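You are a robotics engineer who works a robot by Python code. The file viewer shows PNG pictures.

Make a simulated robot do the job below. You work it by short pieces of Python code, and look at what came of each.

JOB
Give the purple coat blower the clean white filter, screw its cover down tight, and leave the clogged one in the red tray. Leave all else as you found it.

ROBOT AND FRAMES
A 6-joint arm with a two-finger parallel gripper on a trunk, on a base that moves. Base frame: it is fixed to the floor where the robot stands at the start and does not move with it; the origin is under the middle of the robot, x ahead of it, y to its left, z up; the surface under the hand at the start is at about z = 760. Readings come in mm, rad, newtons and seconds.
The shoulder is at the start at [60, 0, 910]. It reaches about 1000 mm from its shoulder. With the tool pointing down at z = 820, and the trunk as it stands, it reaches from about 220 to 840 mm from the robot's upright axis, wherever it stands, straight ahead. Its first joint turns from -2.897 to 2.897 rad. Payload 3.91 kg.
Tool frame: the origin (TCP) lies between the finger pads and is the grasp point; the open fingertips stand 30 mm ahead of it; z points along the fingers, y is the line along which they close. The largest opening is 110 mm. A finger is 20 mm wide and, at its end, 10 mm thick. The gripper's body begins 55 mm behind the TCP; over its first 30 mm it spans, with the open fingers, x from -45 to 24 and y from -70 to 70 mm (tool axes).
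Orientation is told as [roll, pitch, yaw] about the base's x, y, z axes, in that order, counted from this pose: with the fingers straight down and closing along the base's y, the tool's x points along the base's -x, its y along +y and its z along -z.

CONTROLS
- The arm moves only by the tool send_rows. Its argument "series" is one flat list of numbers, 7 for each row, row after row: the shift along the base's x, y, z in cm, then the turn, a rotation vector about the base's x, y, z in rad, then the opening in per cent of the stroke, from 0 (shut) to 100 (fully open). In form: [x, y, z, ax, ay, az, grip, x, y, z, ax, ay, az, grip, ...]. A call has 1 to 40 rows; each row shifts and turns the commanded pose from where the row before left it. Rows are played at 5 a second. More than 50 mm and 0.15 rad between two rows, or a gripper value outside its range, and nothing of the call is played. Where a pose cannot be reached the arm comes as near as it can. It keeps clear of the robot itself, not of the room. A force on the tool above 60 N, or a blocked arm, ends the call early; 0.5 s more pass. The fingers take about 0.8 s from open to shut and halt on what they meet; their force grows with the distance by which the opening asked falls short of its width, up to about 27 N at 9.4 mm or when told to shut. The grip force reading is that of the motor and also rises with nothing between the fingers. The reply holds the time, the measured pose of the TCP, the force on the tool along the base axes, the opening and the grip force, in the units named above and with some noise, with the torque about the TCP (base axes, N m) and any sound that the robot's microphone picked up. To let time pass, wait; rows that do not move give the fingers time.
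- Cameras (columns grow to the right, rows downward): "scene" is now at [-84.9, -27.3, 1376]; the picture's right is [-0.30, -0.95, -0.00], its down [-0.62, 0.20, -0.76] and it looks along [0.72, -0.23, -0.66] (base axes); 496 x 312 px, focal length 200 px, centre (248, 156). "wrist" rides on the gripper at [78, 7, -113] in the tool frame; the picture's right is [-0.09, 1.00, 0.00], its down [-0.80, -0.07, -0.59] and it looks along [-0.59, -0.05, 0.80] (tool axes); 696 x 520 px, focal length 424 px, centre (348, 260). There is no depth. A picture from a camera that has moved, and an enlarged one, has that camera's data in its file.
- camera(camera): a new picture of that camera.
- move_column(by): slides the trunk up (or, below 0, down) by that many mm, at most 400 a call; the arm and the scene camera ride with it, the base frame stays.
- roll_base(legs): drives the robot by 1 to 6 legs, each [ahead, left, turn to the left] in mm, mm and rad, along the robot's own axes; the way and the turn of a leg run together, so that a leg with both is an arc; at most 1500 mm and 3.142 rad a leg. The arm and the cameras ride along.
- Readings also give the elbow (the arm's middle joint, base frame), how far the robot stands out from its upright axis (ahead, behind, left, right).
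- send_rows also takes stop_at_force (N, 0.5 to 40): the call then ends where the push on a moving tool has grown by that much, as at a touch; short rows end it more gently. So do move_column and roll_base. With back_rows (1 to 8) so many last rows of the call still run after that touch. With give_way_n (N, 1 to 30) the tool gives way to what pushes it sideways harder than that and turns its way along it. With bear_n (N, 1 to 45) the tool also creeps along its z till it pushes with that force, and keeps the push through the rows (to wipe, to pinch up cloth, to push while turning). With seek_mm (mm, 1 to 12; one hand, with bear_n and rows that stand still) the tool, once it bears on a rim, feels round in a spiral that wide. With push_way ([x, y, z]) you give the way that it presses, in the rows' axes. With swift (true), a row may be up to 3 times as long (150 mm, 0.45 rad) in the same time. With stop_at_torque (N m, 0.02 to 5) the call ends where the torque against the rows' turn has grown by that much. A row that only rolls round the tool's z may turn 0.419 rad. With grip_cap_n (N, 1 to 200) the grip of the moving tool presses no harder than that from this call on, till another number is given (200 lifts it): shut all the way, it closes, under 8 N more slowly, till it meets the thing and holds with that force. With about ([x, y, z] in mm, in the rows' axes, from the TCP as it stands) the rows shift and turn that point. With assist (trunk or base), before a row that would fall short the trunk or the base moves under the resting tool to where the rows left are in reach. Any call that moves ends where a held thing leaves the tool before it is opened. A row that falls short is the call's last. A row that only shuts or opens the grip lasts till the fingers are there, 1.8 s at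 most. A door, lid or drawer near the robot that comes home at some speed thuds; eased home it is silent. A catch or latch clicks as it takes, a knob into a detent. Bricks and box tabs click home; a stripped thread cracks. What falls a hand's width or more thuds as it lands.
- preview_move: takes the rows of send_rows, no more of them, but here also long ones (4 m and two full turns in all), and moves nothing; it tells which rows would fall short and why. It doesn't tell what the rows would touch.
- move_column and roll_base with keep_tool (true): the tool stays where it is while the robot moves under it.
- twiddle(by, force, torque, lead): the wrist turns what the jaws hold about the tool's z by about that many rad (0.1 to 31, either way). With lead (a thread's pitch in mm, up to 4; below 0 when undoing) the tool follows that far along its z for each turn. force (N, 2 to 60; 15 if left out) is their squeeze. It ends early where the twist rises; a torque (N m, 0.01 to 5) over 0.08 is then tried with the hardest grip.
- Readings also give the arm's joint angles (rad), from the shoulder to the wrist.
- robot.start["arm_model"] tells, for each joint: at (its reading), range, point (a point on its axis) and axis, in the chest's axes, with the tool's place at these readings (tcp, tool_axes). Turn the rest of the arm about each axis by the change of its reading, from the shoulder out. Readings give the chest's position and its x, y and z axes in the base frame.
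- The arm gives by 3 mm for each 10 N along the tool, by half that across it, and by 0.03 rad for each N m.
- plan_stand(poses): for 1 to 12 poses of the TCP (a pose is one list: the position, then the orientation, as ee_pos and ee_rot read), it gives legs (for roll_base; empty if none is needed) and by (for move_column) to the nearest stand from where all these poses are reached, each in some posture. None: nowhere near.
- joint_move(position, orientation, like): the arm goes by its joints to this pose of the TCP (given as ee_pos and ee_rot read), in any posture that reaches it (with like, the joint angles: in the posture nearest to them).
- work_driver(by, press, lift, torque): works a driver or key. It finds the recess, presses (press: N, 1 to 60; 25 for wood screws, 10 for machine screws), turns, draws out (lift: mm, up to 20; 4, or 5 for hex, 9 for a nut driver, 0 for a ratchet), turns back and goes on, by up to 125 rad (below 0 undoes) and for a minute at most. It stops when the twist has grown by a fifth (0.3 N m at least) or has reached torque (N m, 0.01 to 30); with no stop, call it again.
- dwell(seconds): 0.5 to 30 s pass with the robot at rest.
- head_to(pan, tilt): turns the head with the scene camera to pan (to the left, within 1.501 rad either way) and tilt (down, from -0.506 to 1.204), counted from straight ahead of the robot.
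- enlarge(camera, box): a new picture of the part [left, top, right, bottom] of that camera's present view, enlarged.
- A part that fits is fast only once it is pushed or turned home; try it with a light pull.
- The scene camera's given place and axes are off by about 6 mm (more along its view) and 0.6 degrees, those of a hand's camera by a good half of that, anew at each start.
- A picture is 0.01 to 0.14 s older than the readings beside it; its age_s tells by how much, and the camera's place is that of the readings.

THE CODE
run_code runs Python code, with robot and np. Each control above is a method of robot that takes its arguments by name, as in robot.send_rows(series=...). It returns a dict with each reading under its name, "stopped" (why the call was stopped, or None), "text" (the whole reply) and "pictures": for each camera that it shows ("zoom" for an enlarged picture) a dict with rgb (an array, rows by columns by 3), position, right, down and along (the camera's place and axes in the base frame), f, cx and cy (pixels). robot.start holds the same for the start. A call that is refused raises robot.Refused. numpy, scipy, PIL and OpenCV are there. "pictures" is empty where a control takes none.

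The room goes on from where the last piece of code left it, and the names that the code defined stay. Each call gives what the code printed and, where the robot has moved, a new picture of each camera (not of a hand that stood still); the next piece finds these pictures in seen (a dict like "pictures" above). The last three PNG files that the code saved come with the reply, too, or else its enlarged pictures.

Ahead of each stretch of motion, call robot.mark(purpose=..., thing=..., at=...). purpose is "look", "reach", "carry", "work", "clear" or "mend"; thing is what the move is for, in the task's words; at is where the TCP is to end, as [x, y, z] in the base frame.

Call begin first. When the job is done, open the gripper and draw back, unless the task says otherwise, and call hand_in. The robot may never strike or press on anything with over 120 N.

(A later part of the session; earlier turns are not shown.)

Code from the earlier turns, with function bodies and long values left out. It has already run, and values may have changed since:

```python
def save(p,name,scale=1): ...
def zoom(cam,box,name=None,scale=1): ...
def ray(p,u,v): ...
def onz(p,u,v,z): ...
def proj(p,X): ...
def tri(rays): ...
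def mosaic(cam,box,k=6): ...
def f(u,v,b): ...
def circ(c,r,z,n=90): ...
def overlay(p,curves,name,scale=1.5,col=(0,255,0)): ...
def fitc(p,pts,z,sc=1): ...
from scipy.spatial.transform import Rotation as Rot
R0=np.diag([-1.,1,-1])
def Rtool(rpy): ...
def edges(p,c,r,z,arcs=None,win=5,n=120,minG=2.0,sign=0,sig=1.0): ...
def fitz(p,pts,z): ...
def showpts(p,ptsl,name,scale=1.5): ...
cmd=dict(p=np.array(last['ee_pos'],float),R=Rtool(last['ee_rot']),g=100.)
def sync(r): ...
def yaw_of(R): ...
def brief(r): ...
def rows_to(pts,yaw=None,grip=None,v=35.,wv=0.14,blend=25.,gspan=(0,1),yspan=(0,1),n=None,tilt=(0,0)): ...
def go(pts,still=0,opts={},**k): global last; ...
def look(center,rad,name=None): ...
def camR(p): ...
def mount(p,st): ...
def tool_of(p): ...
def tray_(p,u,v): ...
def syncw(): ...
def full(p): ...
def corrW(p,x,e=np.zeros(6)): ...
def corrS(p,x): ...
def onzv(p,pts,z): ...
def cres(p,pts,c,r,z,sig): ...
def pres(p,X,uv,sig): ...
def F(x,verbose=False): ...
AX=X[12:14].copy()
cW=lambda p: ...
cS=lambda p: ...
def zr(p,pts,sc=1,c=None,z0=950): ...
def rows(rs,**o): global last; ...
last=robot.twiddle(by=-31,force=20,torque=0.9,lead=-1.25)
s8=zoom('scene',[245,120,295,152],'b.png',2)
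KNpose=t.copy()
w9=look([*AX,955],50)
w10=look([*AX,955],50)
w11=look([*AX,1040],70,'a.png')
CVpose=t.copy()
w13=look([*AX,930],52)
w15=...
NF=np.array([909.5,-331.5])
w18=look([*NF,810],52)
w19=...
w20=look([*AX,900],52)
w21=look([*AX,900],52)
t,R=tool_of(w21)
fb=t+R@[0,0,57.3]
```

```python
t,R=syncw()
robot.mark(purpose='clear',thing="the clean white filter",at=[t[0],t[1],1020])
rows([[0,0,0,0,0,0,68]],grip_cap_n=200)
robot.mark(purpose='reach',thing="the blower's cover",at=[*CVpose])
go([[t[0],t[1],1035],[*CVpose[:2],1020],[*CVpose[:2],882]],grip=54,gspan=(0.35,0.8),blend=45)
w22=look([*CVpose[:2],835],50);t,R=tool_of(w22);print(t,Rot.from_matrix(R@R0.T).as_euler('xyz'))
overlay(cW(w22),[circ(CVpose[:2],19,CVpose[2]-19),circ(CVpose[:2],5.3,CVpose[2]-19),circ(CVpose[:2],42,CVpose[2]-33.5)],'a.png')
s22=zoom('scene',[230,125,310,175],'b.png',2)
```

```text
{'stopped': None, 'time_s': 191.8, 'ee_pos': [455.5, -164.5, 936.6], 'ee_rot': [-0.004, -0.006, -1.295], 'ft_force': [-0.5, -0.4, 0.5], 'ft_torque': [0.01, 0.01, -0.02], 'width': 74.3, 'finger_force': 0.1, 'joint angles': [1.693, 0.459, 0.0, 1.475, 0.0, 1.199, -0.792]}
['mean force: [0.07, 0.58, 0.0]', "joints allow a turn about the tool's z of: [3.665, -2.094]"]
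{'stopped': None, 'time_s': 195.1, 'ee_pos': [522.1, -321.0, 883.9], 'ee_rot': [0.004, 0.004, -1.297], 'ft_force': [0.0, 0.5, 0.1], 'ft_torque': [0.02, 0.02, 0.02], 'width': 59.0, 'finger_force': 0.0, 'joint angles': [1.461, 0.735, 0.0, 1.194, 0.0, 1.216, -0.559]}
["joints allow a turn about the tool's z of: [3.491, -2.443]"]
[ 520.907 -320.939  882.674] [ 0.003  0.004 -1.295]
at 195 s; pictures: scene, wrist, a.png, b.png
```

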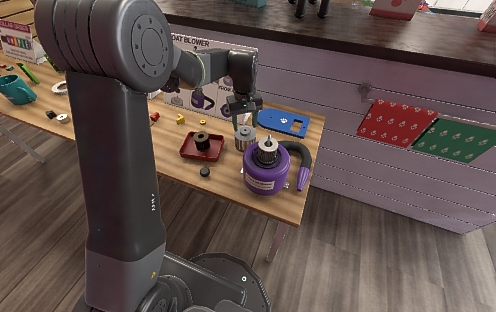

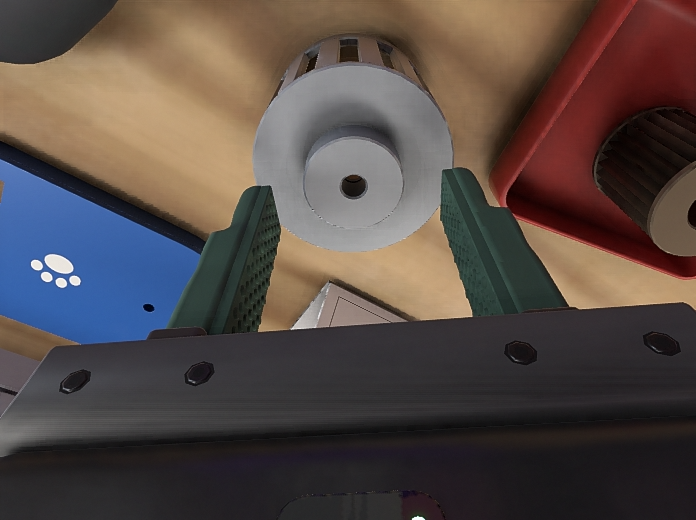

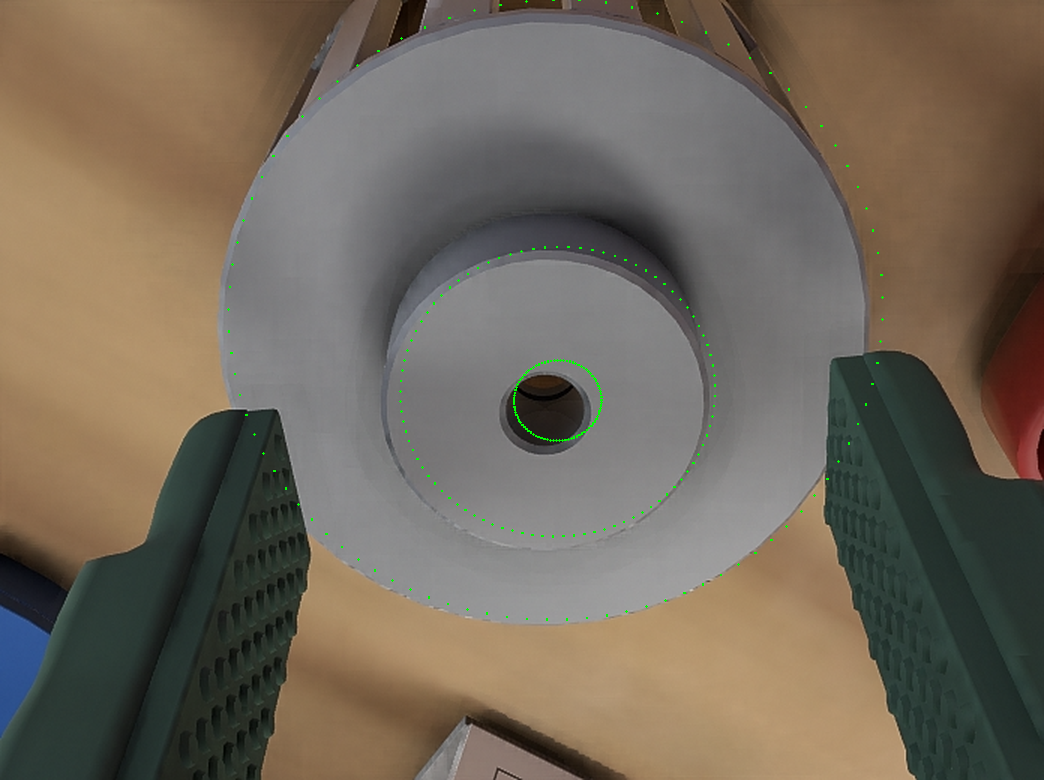

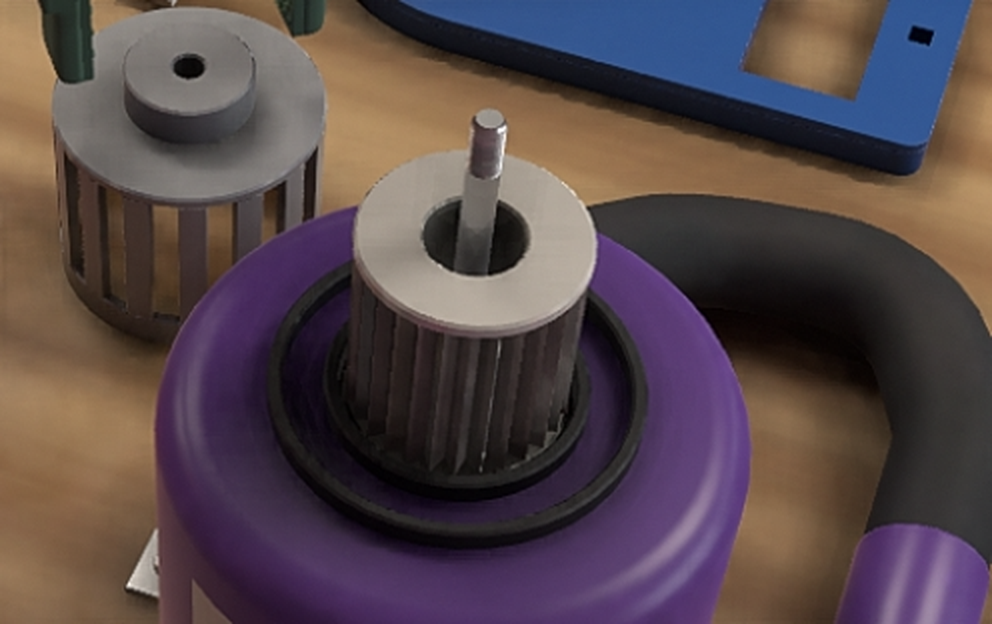

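```python
go([cmd['p']+[-0.8,-0.2,-24]],grip=47,v=12)
rows([[0,0,0,0,0,0,22]]*3)
w23=look([*CVpose[:2],835],50);t,R=tool_of(w23);print(t,Rot.from_matrix(R@R0.T).as_euler('xyz'))
overlay(cW(w23),[circ(t[:2],19,t[2]-19),circ(t[:2],5.3,t[2]-19),circ(t[:2],42,t[2]-33.5)],'a.png')
CVpick2=t.copy()
if 36<last['width']<42:
    robot.mark(purpose='carry',thing="the blower's cover",at=[*AX,979])
    c=cmd['p'].copy()
    go([[c[0],c[1],1100],[455.7,-163.3,1110],[455.7,-163.3,1060],[455.7,-163.3,1018]],blend=45,v=32)
    w24=look([*AX,960],70,'b.png');t,R=tool_of(w24);print(t,Rot.from_matrix(R@R0.T).as_euler('xyz'))
    s24=zoom('scene',[230,120,310,170],'c.png',2)
```

```text
{'stopped': None, 'time_s': 196.6, 'ee_pos': [519.1, -320.8, 860.2], 'ee_rot': [0.006, 0.006, -1.297], 'ft_force': [-0.5, 0.7, -0.1], 'ft_torque': [0.0, 0.03, 0.01], 'width': 52.2, 'finger_force': 0.0, 'joint angles': [1.464, 0.764, 0.0, 1.215, 0.0, 1.168, -0.562]}
["joints allow a turn about the tool's z of: [3.491, -2.443]"]
{'stopped': None, 'time_s': 197.8, 'ee_pos': [518.5, -319.9, 859.6], 'ee_rot': [0.006, 0.008, -1.297], 'ft_force': [0.0, 0.1, 0.5], 'ft_torque': [0.02, -0.01, 0.01], 'width': 38.5, 'finger_force': 27.3, 'joint angles': [1.466, 0.764, 0.0, 1.215, 0.002, 1.169, -0.564]}
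['mean force: [0.07, -0.04, 0.07]', "joints allow a turn about the tool's z of: [3.491, -2.443]"]
[ 518.603 -320.837  859.484] [ 0.006  0.006 -1.297]
{'stopped': None, 'time_s': 202.6, 'ee_pos': [455.2, -161.7, 1019.9], 'ee_rot': [0.007, 0.004, -1.295], 'ft_force': [-0.3, -0.4, 0.1], 'ft_torque': [0.01, 0.0, -0.01], 'width': 38.5, 'finger_force': 27.1, 'joint angles': [1.696, 0.391, 0.0, 1.325, 0.0, 1.433, -0.794]}
["joints allow a turn about the tool's z of: [3.665, -2.094]"]
[ 454.607 -161.973 1018.261] [ 0.005  0.008 -1.296]
at 203 s; pictures: scene, wrist, a.png, b.png, c.png
```

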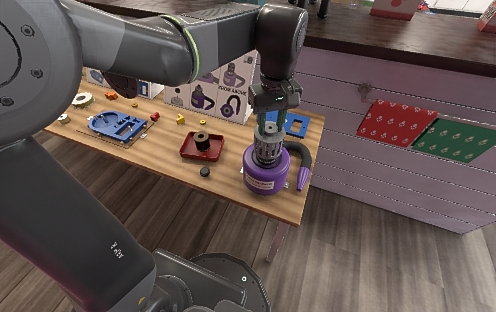

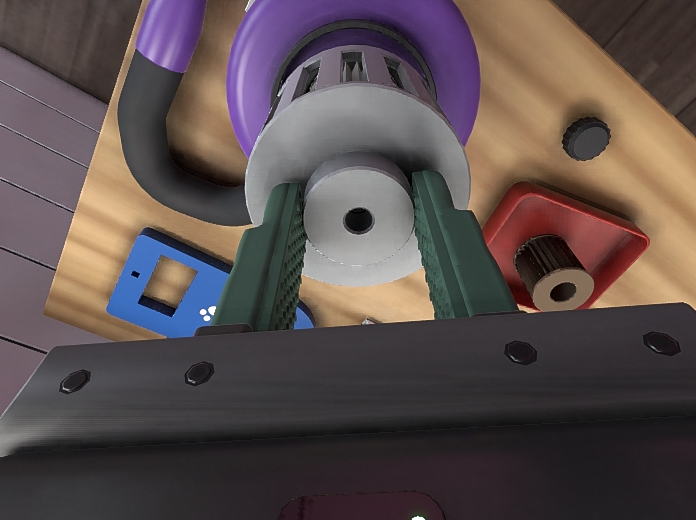

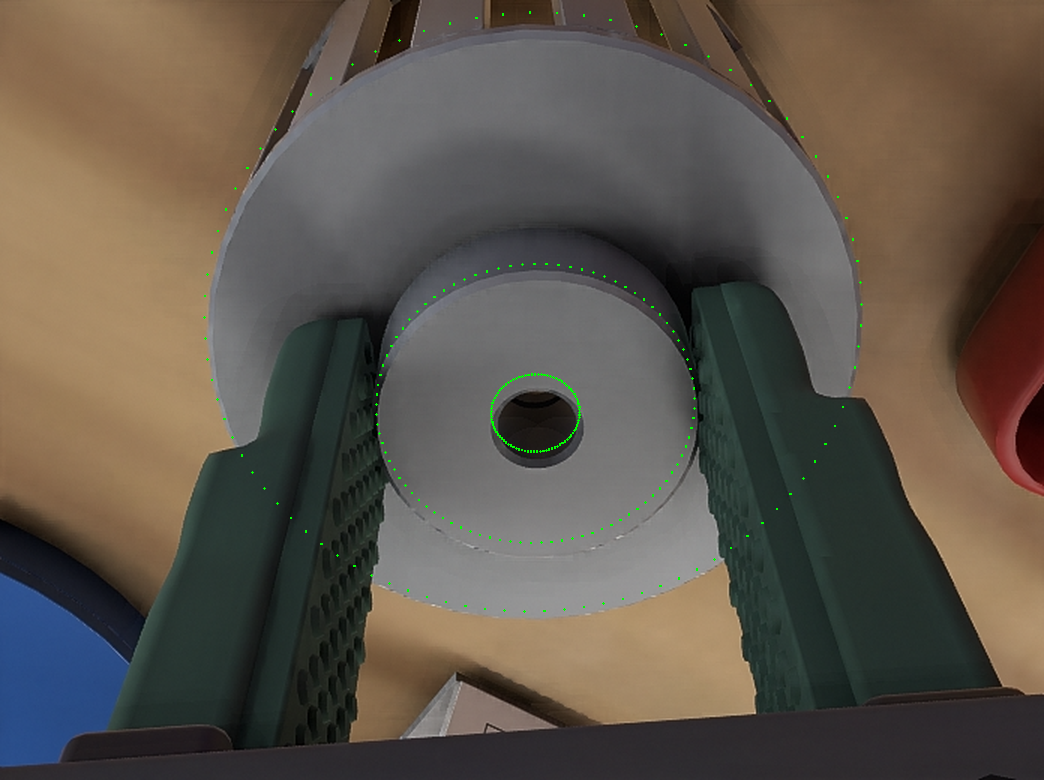

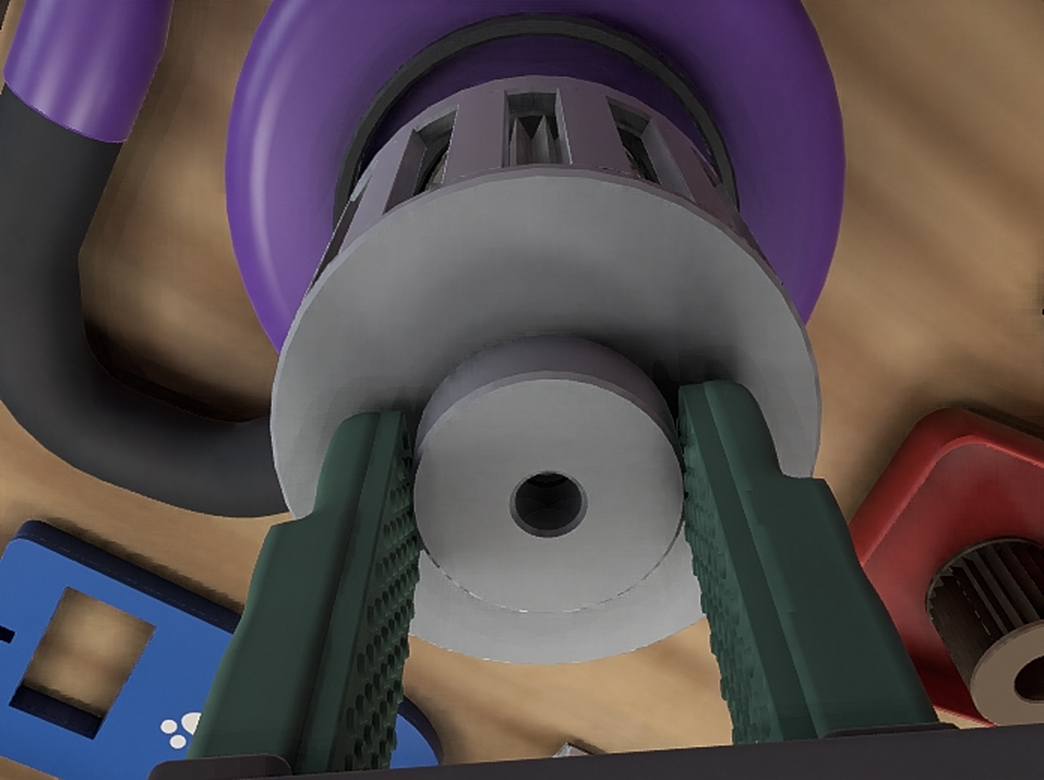

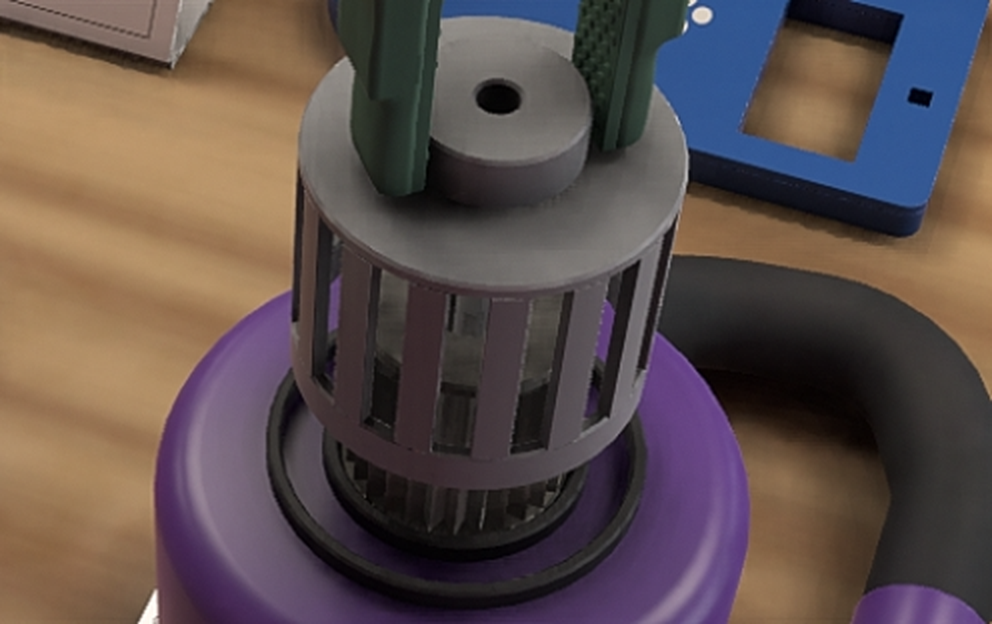

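```python
ps=cS(s24)
print('hole scene',[onz(ps,498/2,96/2,z).round(2) for z in (998.5,1000)])
print('rod scene',[onz(cS(s22),488/2,118.5/2,z).round(2) for z in (974,976)])
print('orig hole scene',[onz(cS(s8),480/2,358/2,z).round(2) for z in (960,961)],'rod',onz(cS(s8),489/2,278/2,975).round(2))
pw=cW(w24)
print('hole wrist',[onz(pw,548.5/1.5,503.5/1.5,z).round(2) for z in (998.5,1000)])
print('orig hole wrist',onz(cW(w9),560/1.5,411/1.5,960).round(2),'rod',onz(cW(w9),564/1.5,476/1.5,975).round(2),onz(cW(w10),560/1.5,487/1.5,975).round(2),onz(cW(w13),558/1.5,604/1.5,975).round(2))
def ringfit(p,z=883.5,r=47):
    q=cW(p); out=[]
    e=edges(q,AX,r,z,win=7,arcs=[(185,355)]); return fitz(q,e,z),e
for nm,pp in dict(w24=w24,w19=w19,w15=w15,w11=w11).items():
    f_,e=ringfit(pp);print(nm,f_)
showpts(w24,[ringfit(w24)[1]],'a.png')
```

```text
hole scene [array([ 455.23, -165.35,  998.5 ]), array([ 455.52, -163.78, 1000.  ])]
rod scene [array([ 455.58, -165.02,  974.  ]), array([ 455.93, -163.07,  976.  ])]
orig hole scene [array([ 455.46, -163.31,  960.  ]), array([ 455.63, -162.37,  961.  ])] rod [ 455.36 -164.4   975.  ]
hole wrist [array([ 455.3, -164.2,  998.5]), array([ 455.1 , -163.35, 1000.  ])]
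orig hole wrist [ 456.11 -164.2   960.  ] rod [ 456.23 -164.84  975.  ] [ 456.17 -164.47  975.  ] [ 455.09 -165.8   975.  ]
w24 (array([ 456.815, -163.717,   46.595]), np.float64(0.12661443139372963))
w19 (array([ 455.315, -162.695,   46.75 ]), np.float64(0.16449838427320884))
w15 (array([ 457.099, -162.279,   46.037]), np.float64(0.1270279633483966))
w11 (array([ 457.652, -162.193,   46.209]), np.float64(0.12509305271485616))
at 203 s; pictures: a.png
```

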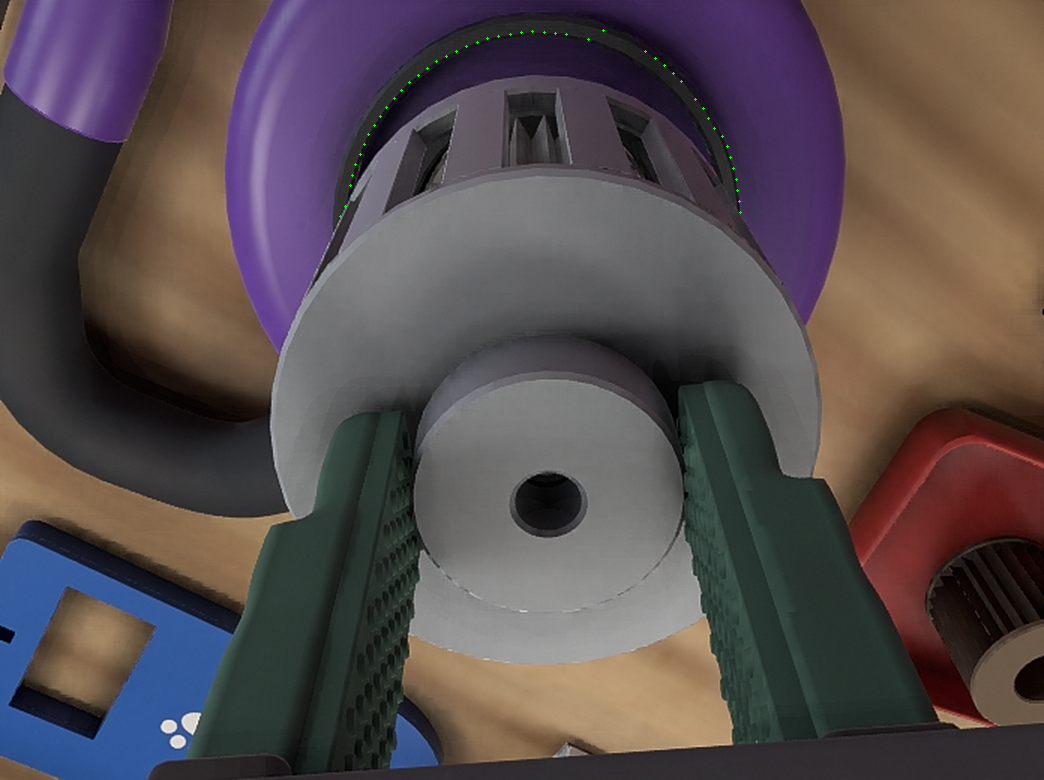

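```python
rows([[.03,0,-.3,0,0,0,22]]+[[0,0,-.4,0,0,0,22]]*8+[[0,0,-.2,0,0,0,22]]*5,stop_at_force=4)
w25=look([*AX,940],55,'a.png');t,R=tool_of(w25);print(t,Rot.from_matrix(R@R0.T).as_euler('xyz'))
s25=zoom('scene',[228,122,308,172],'b.png',2)
```

```text
{'stopped': "stopped in row 7: the force on the tool changed by as much as was asked; the commanded pose now lies on the row's line, as far along as the tool got", 'time_s': 204.6, 'ee_pos': [456.2, -162.9, 997.8], 'ee_rot': [0.008, 0.008, -1.296], 'ft_force': [0.5, 3.0, -1.7], 'ft_torque': [0.05, 0.0, -0.02], 'width': 38.5, 'finger_force': 27.3, 'joint angles': [1.696, 0.41, 0.0, 1.363, -0.002, 1.379, -0.792]}
["joints allow a turn about the tool's z of: [3.665, -2.094]", "stopped in row 7: the force on the tool changed by as much as was asked; the commanded pose now lies on the row's line, as far along as the tool got"]
[ 454.632 -162.423  996.657] [ 0.007  0.01  -1.295]
at 205 s; pictures: scene, wrist, a.png, b.png
```

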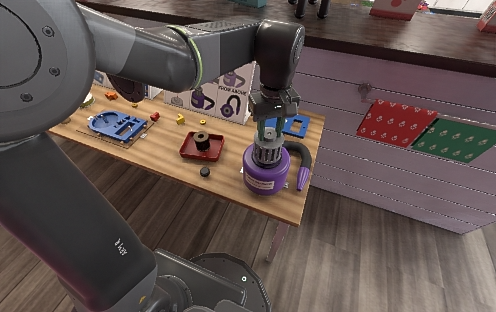

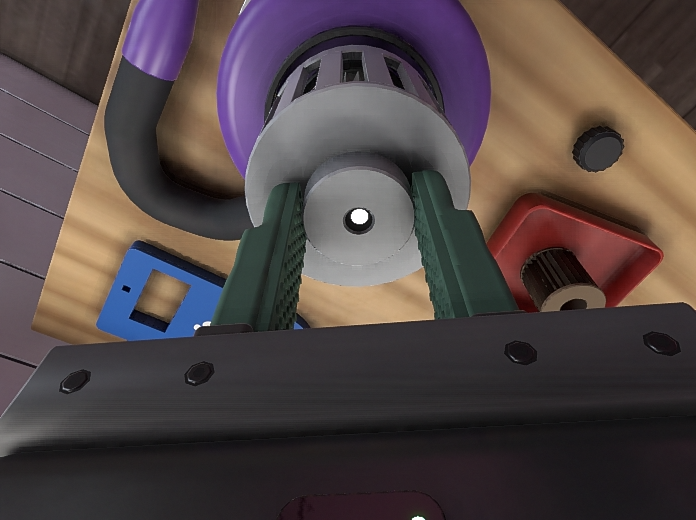

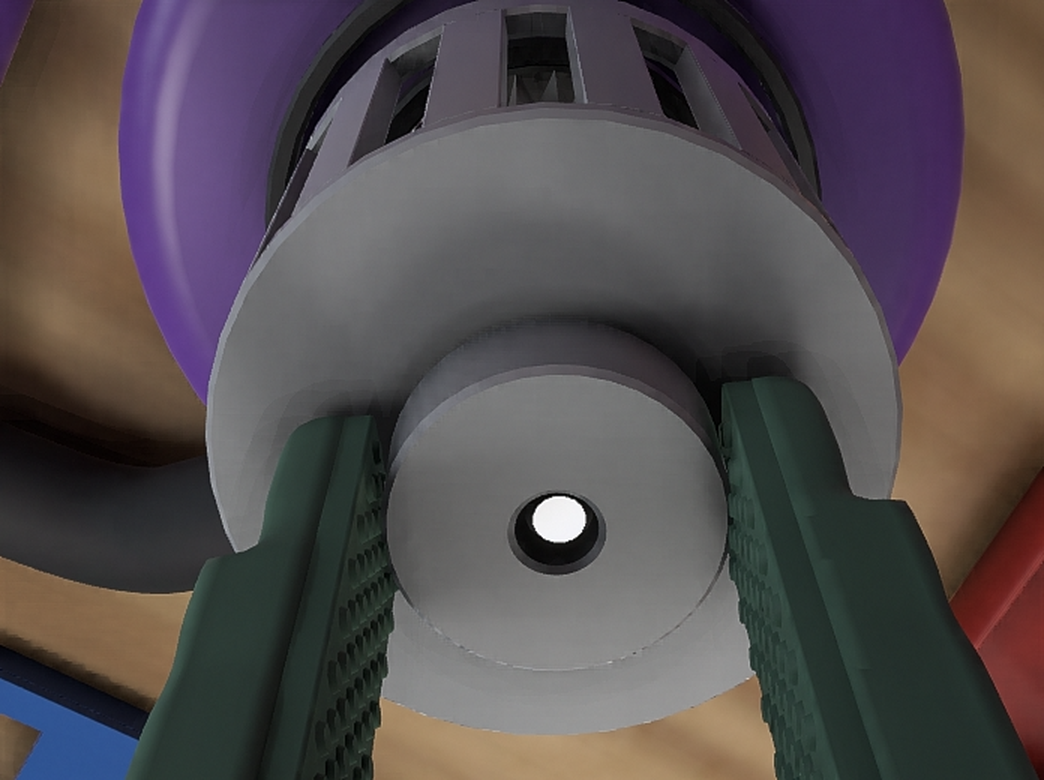

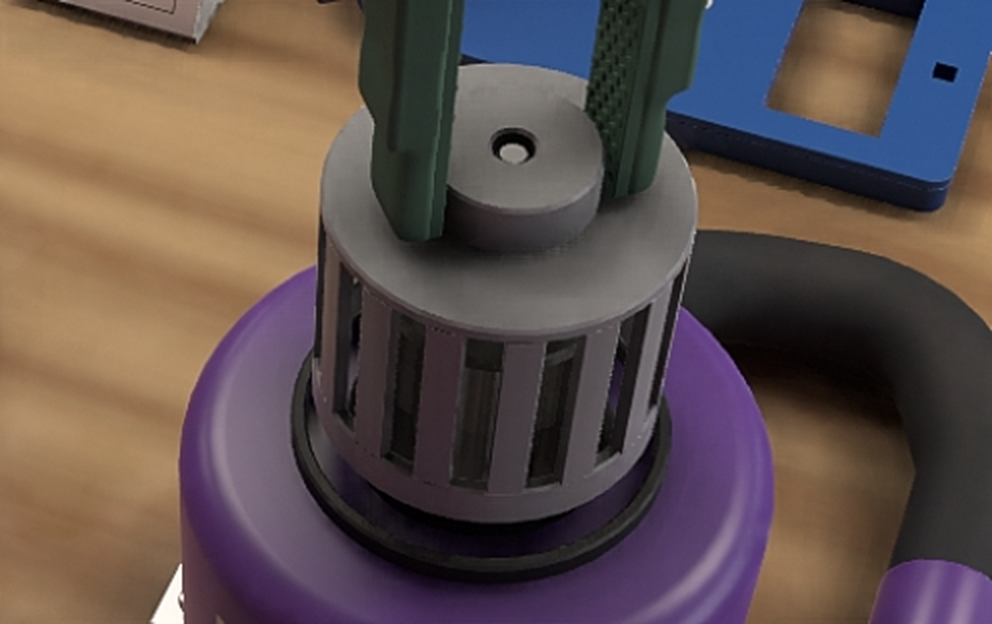

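```python
rows([[.02,.07,-.2,0,0,0,22]]+[[0,0,-.4,0,0,0,22]]*3+[[0,0,-.2,0,0,0,22]]*6,stop_at_force=7)
w26=look([*AX,930],55,'a.png');t,R=tool_of(w26);print(t,Rot.from_matrix(R@R0.T).as_euler('xyz'))
s26=zoom('scene',[228,122,308,172],'b.png',2)
```

```text
{'stopped': "stopped in row 9: the force on the tool changed by as much as was asked; the commanded pose now lies on the row's line, as far along as the tool got", 'time_s': 206.9, 'ee_pos': [454.9, -162.6, 980.3], 'ee_rot': [0.006, 0.006, -1.296], 'ft_force': [0.1, 1.0, -0.4], 'ft_torque': [0.02, 0.01, 0.0], 'width': 38.5, 'finger_force': 26.5, 'joint angles': [1.695, 0.421, 0.0, 1.398, -0.002, 1.33, -0.792]}
["joints allow a turn about the tool's z of: [3.665, -2.094]", "stopped in row 9: the force on the tool changed by as much as was asked; the commanded pose now lies on the row's line, as far along as the tool got"]
[ 456.167 -162.938  979.445] [ 0.005  0.008 -1.296]
at 207 s; pictures: scene, wrist, a.png, b.png
```

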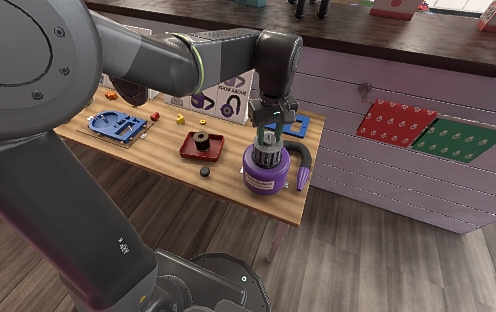

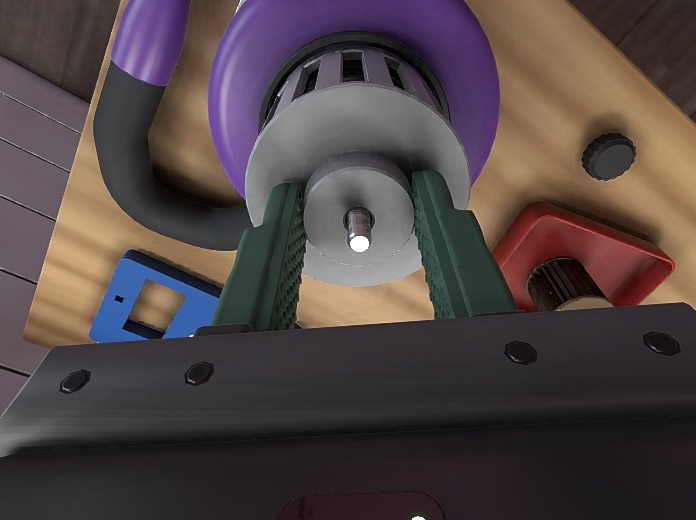

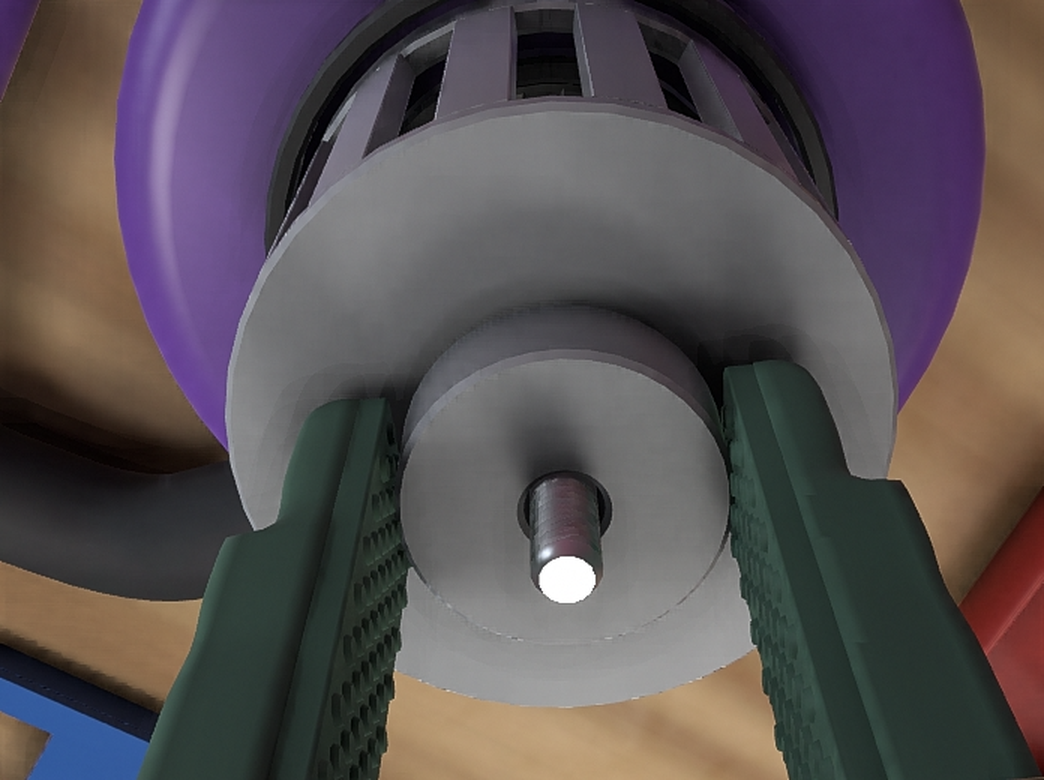

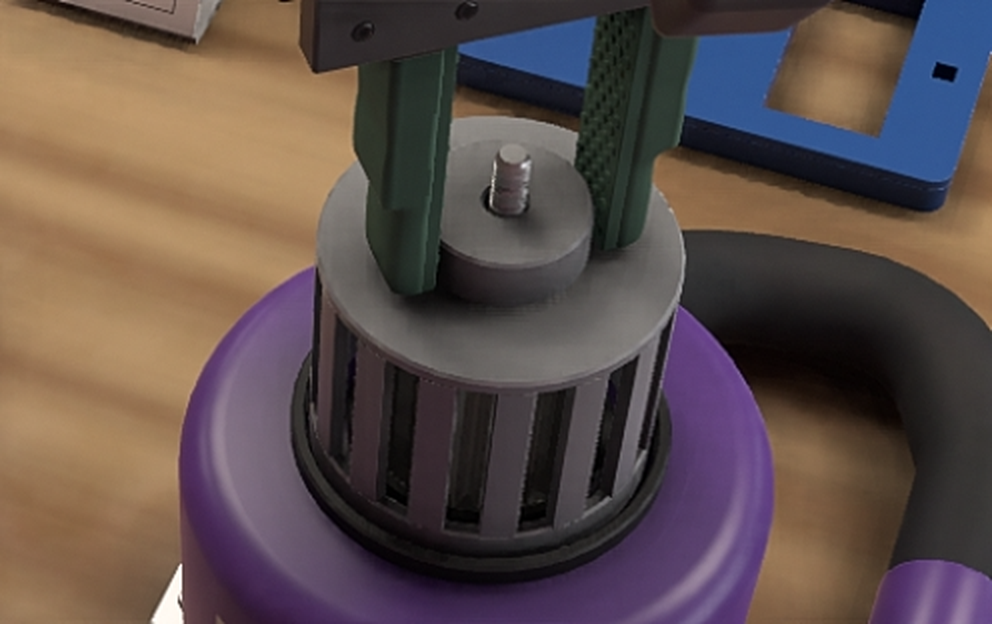

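```python
t,R=syncw()
robot.mark(purpose='clear',thing="the blower's cover",at=[t[0],t[1],1025])
rows([[0,0,0,0,0,0,52]])
robot.mark(purpose='reach',thing="the cover's knob",at=[*KNpose])
go([[t[0],t[1],1040],[590,-178,1020],[*KNpose[:2],900],[*KNpose[:2],818]],grip=50,blend=45)
w27=look([*KNpose[:2],778],44);t,R=tool_of(w27);print(t,Rot.from_matrix(R@R0.T).as_euler('xyz'))
p=cW(w27);zk=KNpose[2]-12.8
e=edges(p,KNpose[:2],13.7,zk,win=10,sign=-1);print(fitz(p,e,zk))
showpts(p,[e,proj(p,circ(KNpose[:2],13.7,zk))],'a.png')
s27=zoom('scene',[245,120,295,152],'b.png',2)
```

```text
{'stopped': None, 'time_s': 207.4, 'ee_pos': [456.3, -161.3, 978.8], 'ee_rot': [0.006, 0.006, -1.294], 'ft_force': [-0.4, 0.1, -0.2], 'ft_torque': [0.01, 0.01, 0.03], 'width': 57.3, 'finger_force': 0.0, 'joint angles': [1.696, 0.422, 0.0, 1.4, 0.0, 1.33, -0.794]}
['mean force: [-0.16, 0.17, 0.31]', "joints allow a turn about the tool's z of: [3.665, -2.094]"]
{'stopped': None, 'time_s': 211.6, 'ee_pos': [663.6, -182.3, 819.3], 'ee_rot': [-0.003, 0.005, -1.297], 'ft_force': [-0.3, 0.3, -0.3], 'ft_torque': [-0.03, -0.02, 0.0], 'width': 55.3, 'finger_force': 0.2, 'joint angles': [1.213, 0.513, 0.0, 1.819, -0.009, 0.812, -0.304]}
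["joints allow a turn about the tool's z of: [3.316, -2.618]"]
[ 663.965 -180.291  818.67 ] [-0.006  0.004 -1.297]
(array([ 665.303, -181.763,   13.72 ]), np.float64(0.06607606569289359))
at 212 s; pictures: scene, wrist, a.png, b.png
```

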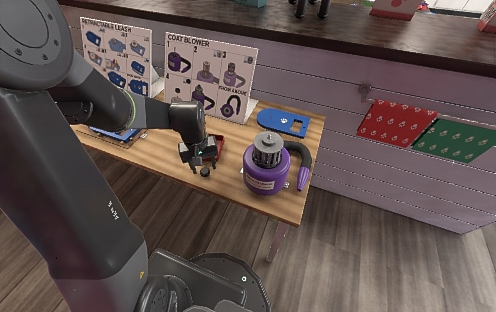

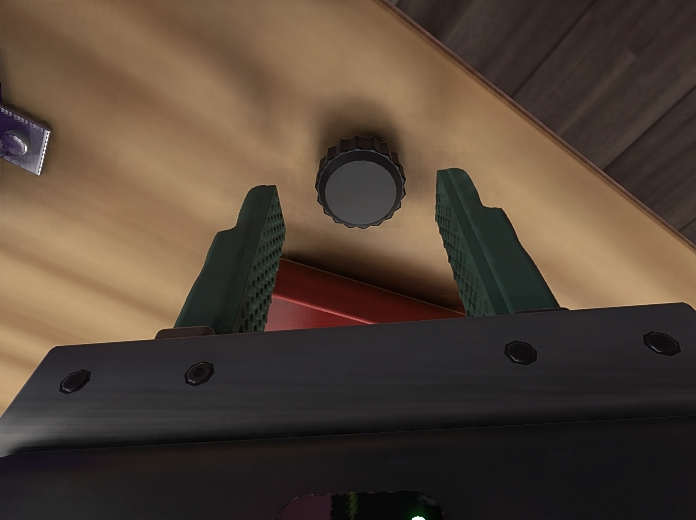

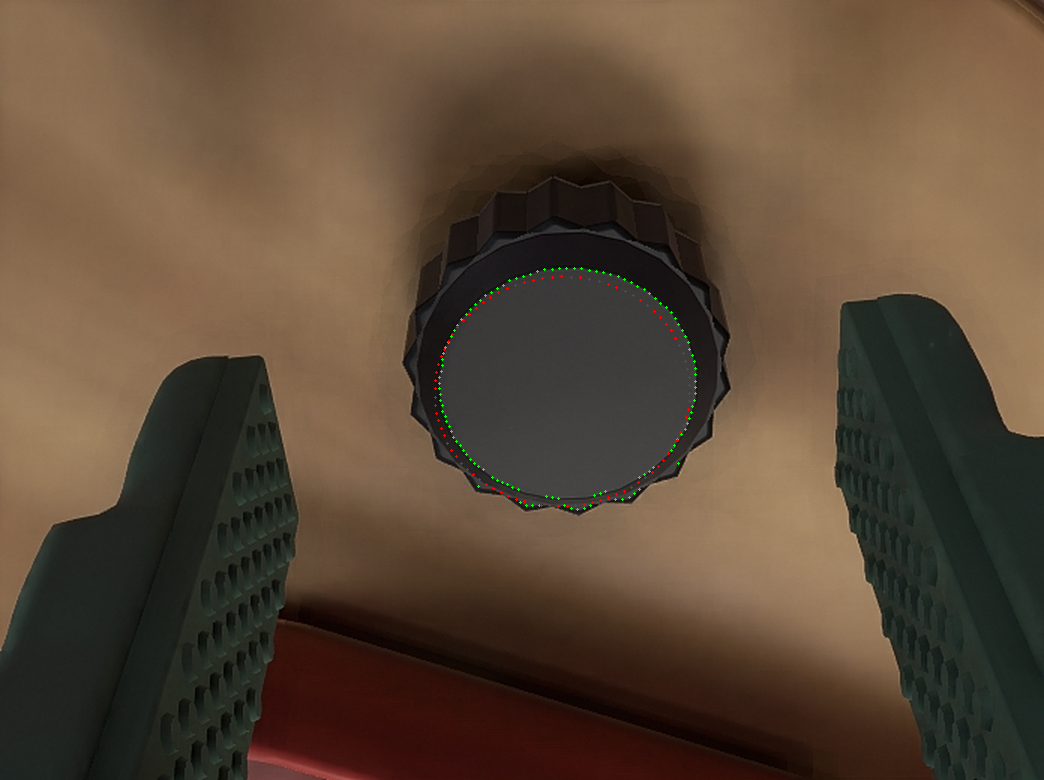

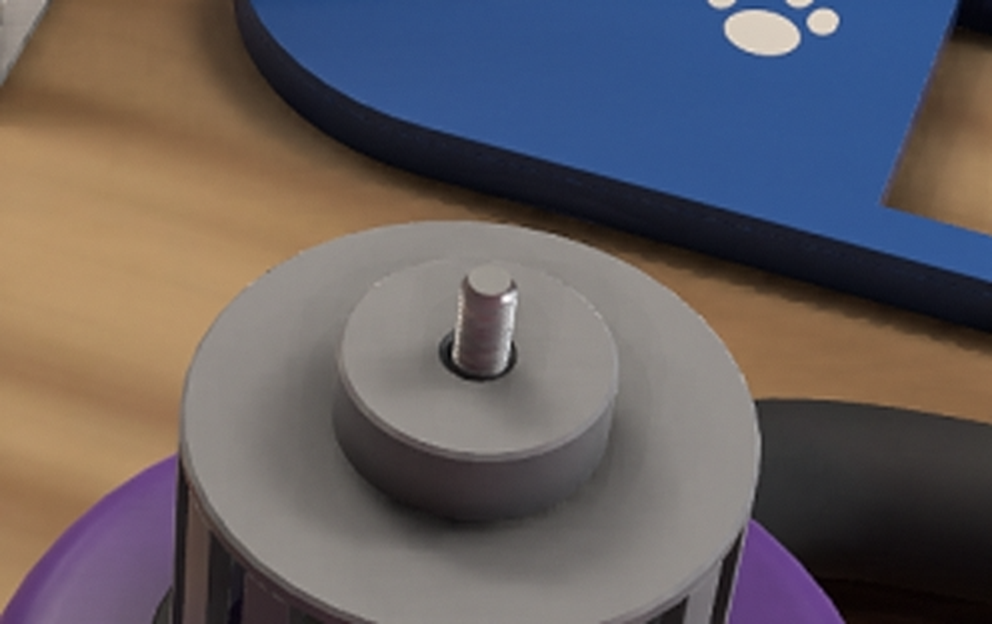

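```python
go([cmd['p']+[0.9,-1.1,-25.3]],grip=42,v=12)
rows([[0,0,0,0,0,0,20]]*3)
w28=look([*KNpose[:2],778],44);t,R=tool_of(w28);print(t,Rot.from_matrix(R@R0.T).as_euler('xyz'))
p=cW(w28);e=edges(p,t[:2],13.7,t[2]-12.8,win=8,sign=-1);print(fitz(p,e,t[2]-12.8))
showpts(p,[e,proj(p,circ(t[:2],13.7,t[2]-12.8))],'a.png')
if 32<last['width']<38:
    robot.mark(purpose='carry',thing="the cover's knob",at=[*AX,1000])
    c=cmd['p'].copy()
    go([[c[0],c[1],900],[590,-178,1030],[455.7,-163.6,1045],[455.7,-163.6,1016]],blend=45)
    w29=look([*AX,975],44,'b.png');t,R=tool_of(w29);print(t,Rot.from_matrix(R@R0.T).as_euler('xyz'))
    s29=zoom('scene',[245,120,295,152],'c.png',2)
```

```text
{'stopped': None, 'time_s': 212.7, 'ee_pos': [664.0, -182.8, 793.4], 'ee_rot': [-0.003, 0.005, -1.297], 'ft_force': [0.2, -0.8, 1.5], 'ft_torque': [-0.01, -0.03, 0.0], 'width': 45.3, 'finger_force': 0.1, 'joint angles': [1.21, 0.571, 0.0, 1.834, -0.009, 0.74, -0.3]}
["joints allow a turn about the tool's z of: [3.316, -2.618]"]
{'stopped': None, 'time_s': 213.8, 'ee_pos': [664.6, -182.6, 793.5], 'ee_rot': [-0.005, -0.004, -1.298], 'ft_force': [0.2, 0.3, 0.4], 'ft_torque': [-0.02, 0.01, 0.0], 'width': 34.0, 'finger_force': 27.1, 'joint angles': [1.211, 0.565, 0.0, 1.84, -0.007, 0.731, -0.302]}
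['mean force: [0.03, 0.1, -0.01]', "joints allow a turn about the tool's z of: [3.316, -2.618]"]
[ 663.298 -181.849  792.898] [-0.006 -0.001 -1.298]
(array([ 663.586, -183.454,   13.704]), np.float64(0.030898738695618988))
{'stopped': None, 'time_s': 218.0, 'ee_pos': [455.0, -163.5, 1015.5], 'ee_rot': [-0.005, -0.004, -1.298], 'ft_force': [-0.1, -1.0, 0.9], 'ft_torque': [0.0, 0.01, -0.01], 'width': 34.0, 'finger_force': 27.2, 'joint angles': [1.696, 0.391, 0.0, 1.335, -0.002, 1.408, -0.792]}
["joints allow a turn about the tool's z of: [3.665, -2.094]"]
[ 455.364 -162.899 1015.971] [-0.005 -0.    -1.297]
at 218 s; pictures: scene, wrist, a.png, b.png, c.png
```

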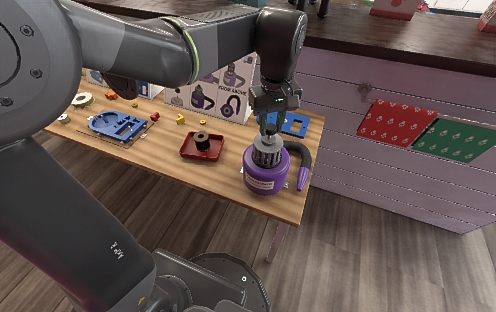

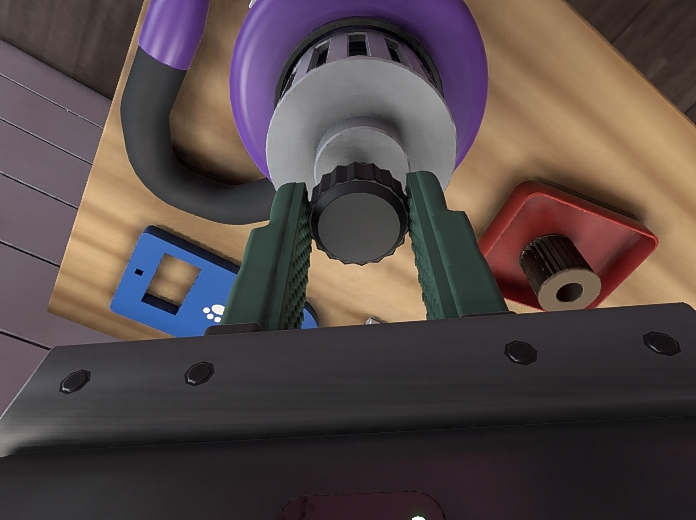

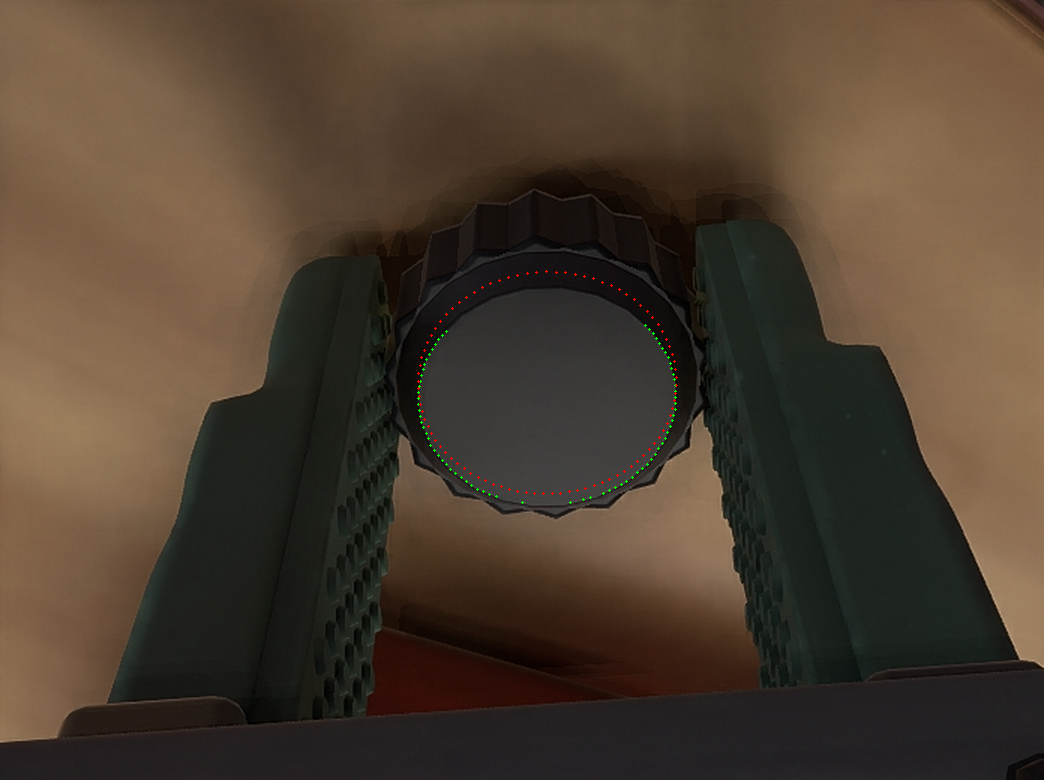

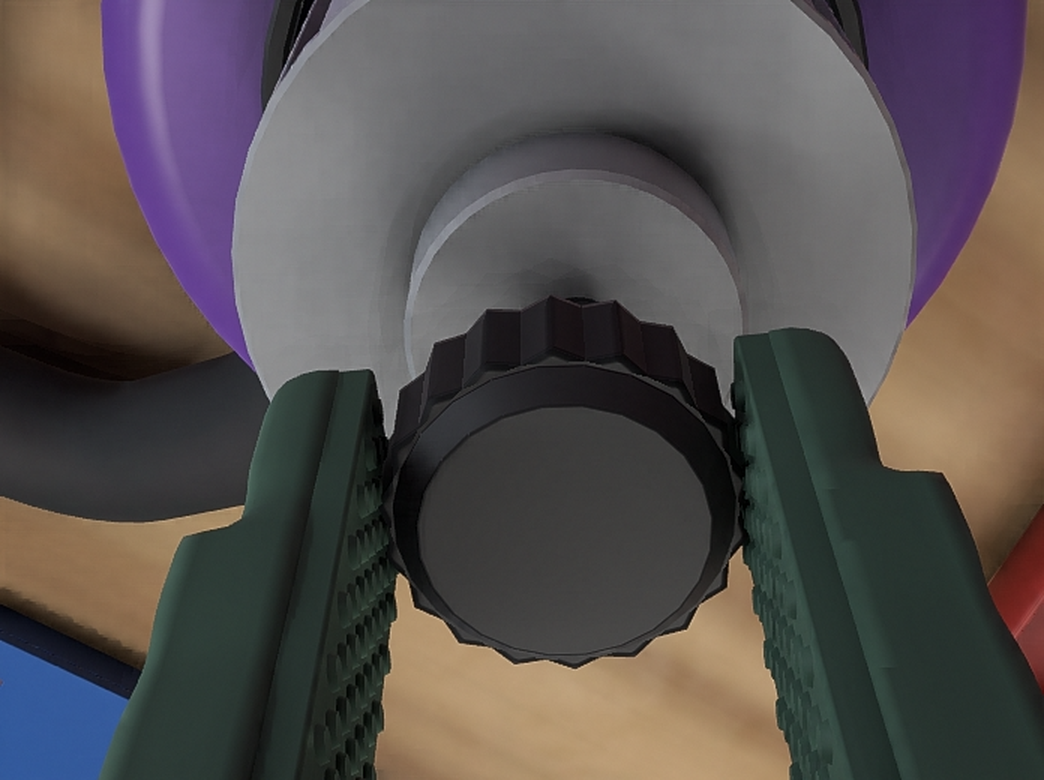

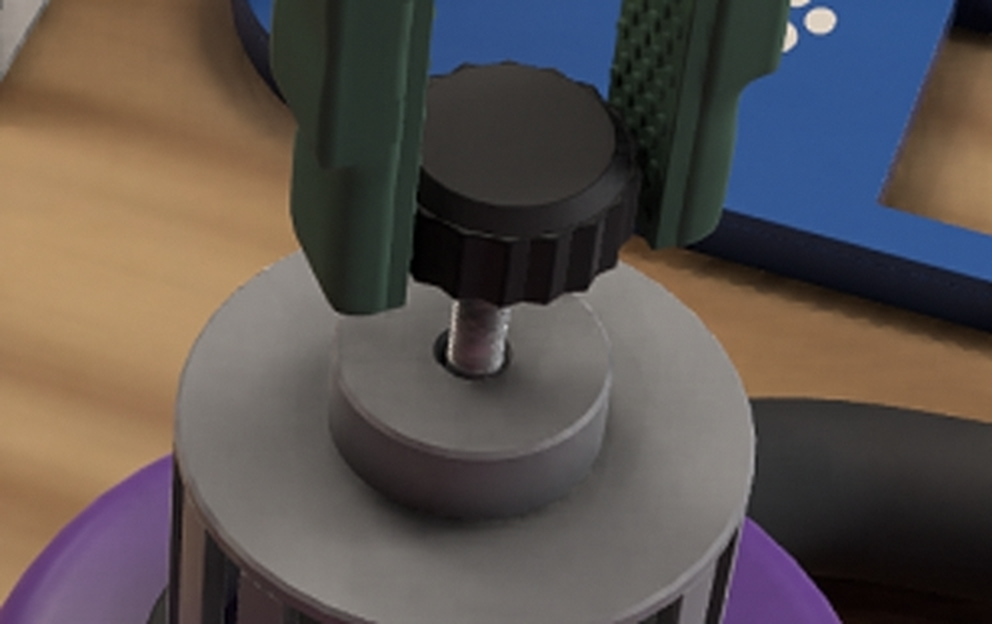

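```python
p=cW(w29);t,R=tool_of(w29);zk=t[2]-12.8
e=edges(p,t[:2]+[0.3,-1.6],13.7,zk,win=5,sign=-1);print('knob',fitz(p,e,zk))
for z in (960,961): print('boss',z,fitc(p,[(412,320),(575,180),(739,315),(460,226),(690,222)],z,1.5))
print('cover',fitc(p,[(237,265),(911,250),(262,130),(880,110),(258,380),(885,370)],945.5,1.5))
ps=cS(s29)
for z in (zk-1,zk,zk+1): print('S knob',round(z,1),fitc(ps,[(512,204),(616,140),(515,69),(425,172),(590,180)],z,2))
print('S rod foot',onz(ps,479/2,354/2,960.5),'hole',onz(ps,473/2,353/2,960.5),'boss',fitc(ps,[(336,355),(610,355),(470,452)],960.5,2))
print(t,zk)
```

```text
knob (array([ 455.698, -164.649,   13.676]), np.float64(0.058007424261112384))
boss 960 (array([ 457.53, -164.3 ,   19.21]), np.float64(0.03))
boss 961 (array([ 457.43, -163.85,   19.09]), np.float64(0.03))
cover (array([ 457.45, -164.49,   41.92]), np.float64(0.28))
S knob 1002.2 (array([ 454.23, -163.86,   13.37]), np.float64(0.63))
S knob 1003.2 (array([ 454.42, -162.81,   13.33]), np.float64(0.63))
S knob 1004.2 (array([ 454.62, -161.76,   13.29]), np.float64(0.62))
S rod foot [ 455.079 -163.264  960.5  ] hole [ 455.912 -163.482  960.5  ] boss (array([ 455.92, -164.01,   19.45]), np.float64(0.0))
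[ 455.364 -162.899 1015.971] 1003.171414547929
at 218 s; pictures: none, as the robot has not moved
```

```python
rows([[.09,.02,-.2,0,0,0,20]]+[[0,0,-.3,0,0,0,20]]*3+[[0,0,-.2,0,0,0,20]]*6,stop_at_force=4)
w30=look([*AX,975],44,'a.png');t,R=tool_of(w30);print(t,Rot.from_matrix(R@R0.T).as_euler('xyz'))
s30=zoom('scene',[245,120,295,152],'b.png',2)
```

```text
{'stopped': "stopped in row 5: the force on the tool changed by as much as was asked; the commanded pose now lies on the row's line, as far along as the tool got", 'time_s': 219.5, 'ee_pos': [455.0, -163.9, 1010.3], 'ee_rot': [-0.004, -0.004, -1.298], 'ft_force': [-0.6, 1.4, 0.2], 'ft_torque': [0.03, 0.0, 0.0], 'width': 34.0, 'finger_force': 27.0, 'joint angles': [1.695, 0.393, 0.0, 1.347, -0.003, 1.396, -0.791]}
["joints allow a turn about the tool's z of: [3.665, -2.094]", "stopped in row 5: the force on the tool changed by as much as was asked; the commanded pose now lies on the row's line, as far along as the tool got"]
[ 454.502 -164.001 1009.177] [-0.005 -0.001 -1.298]
at 219 s; pictures: scene, wrist, a.png, b.png
```

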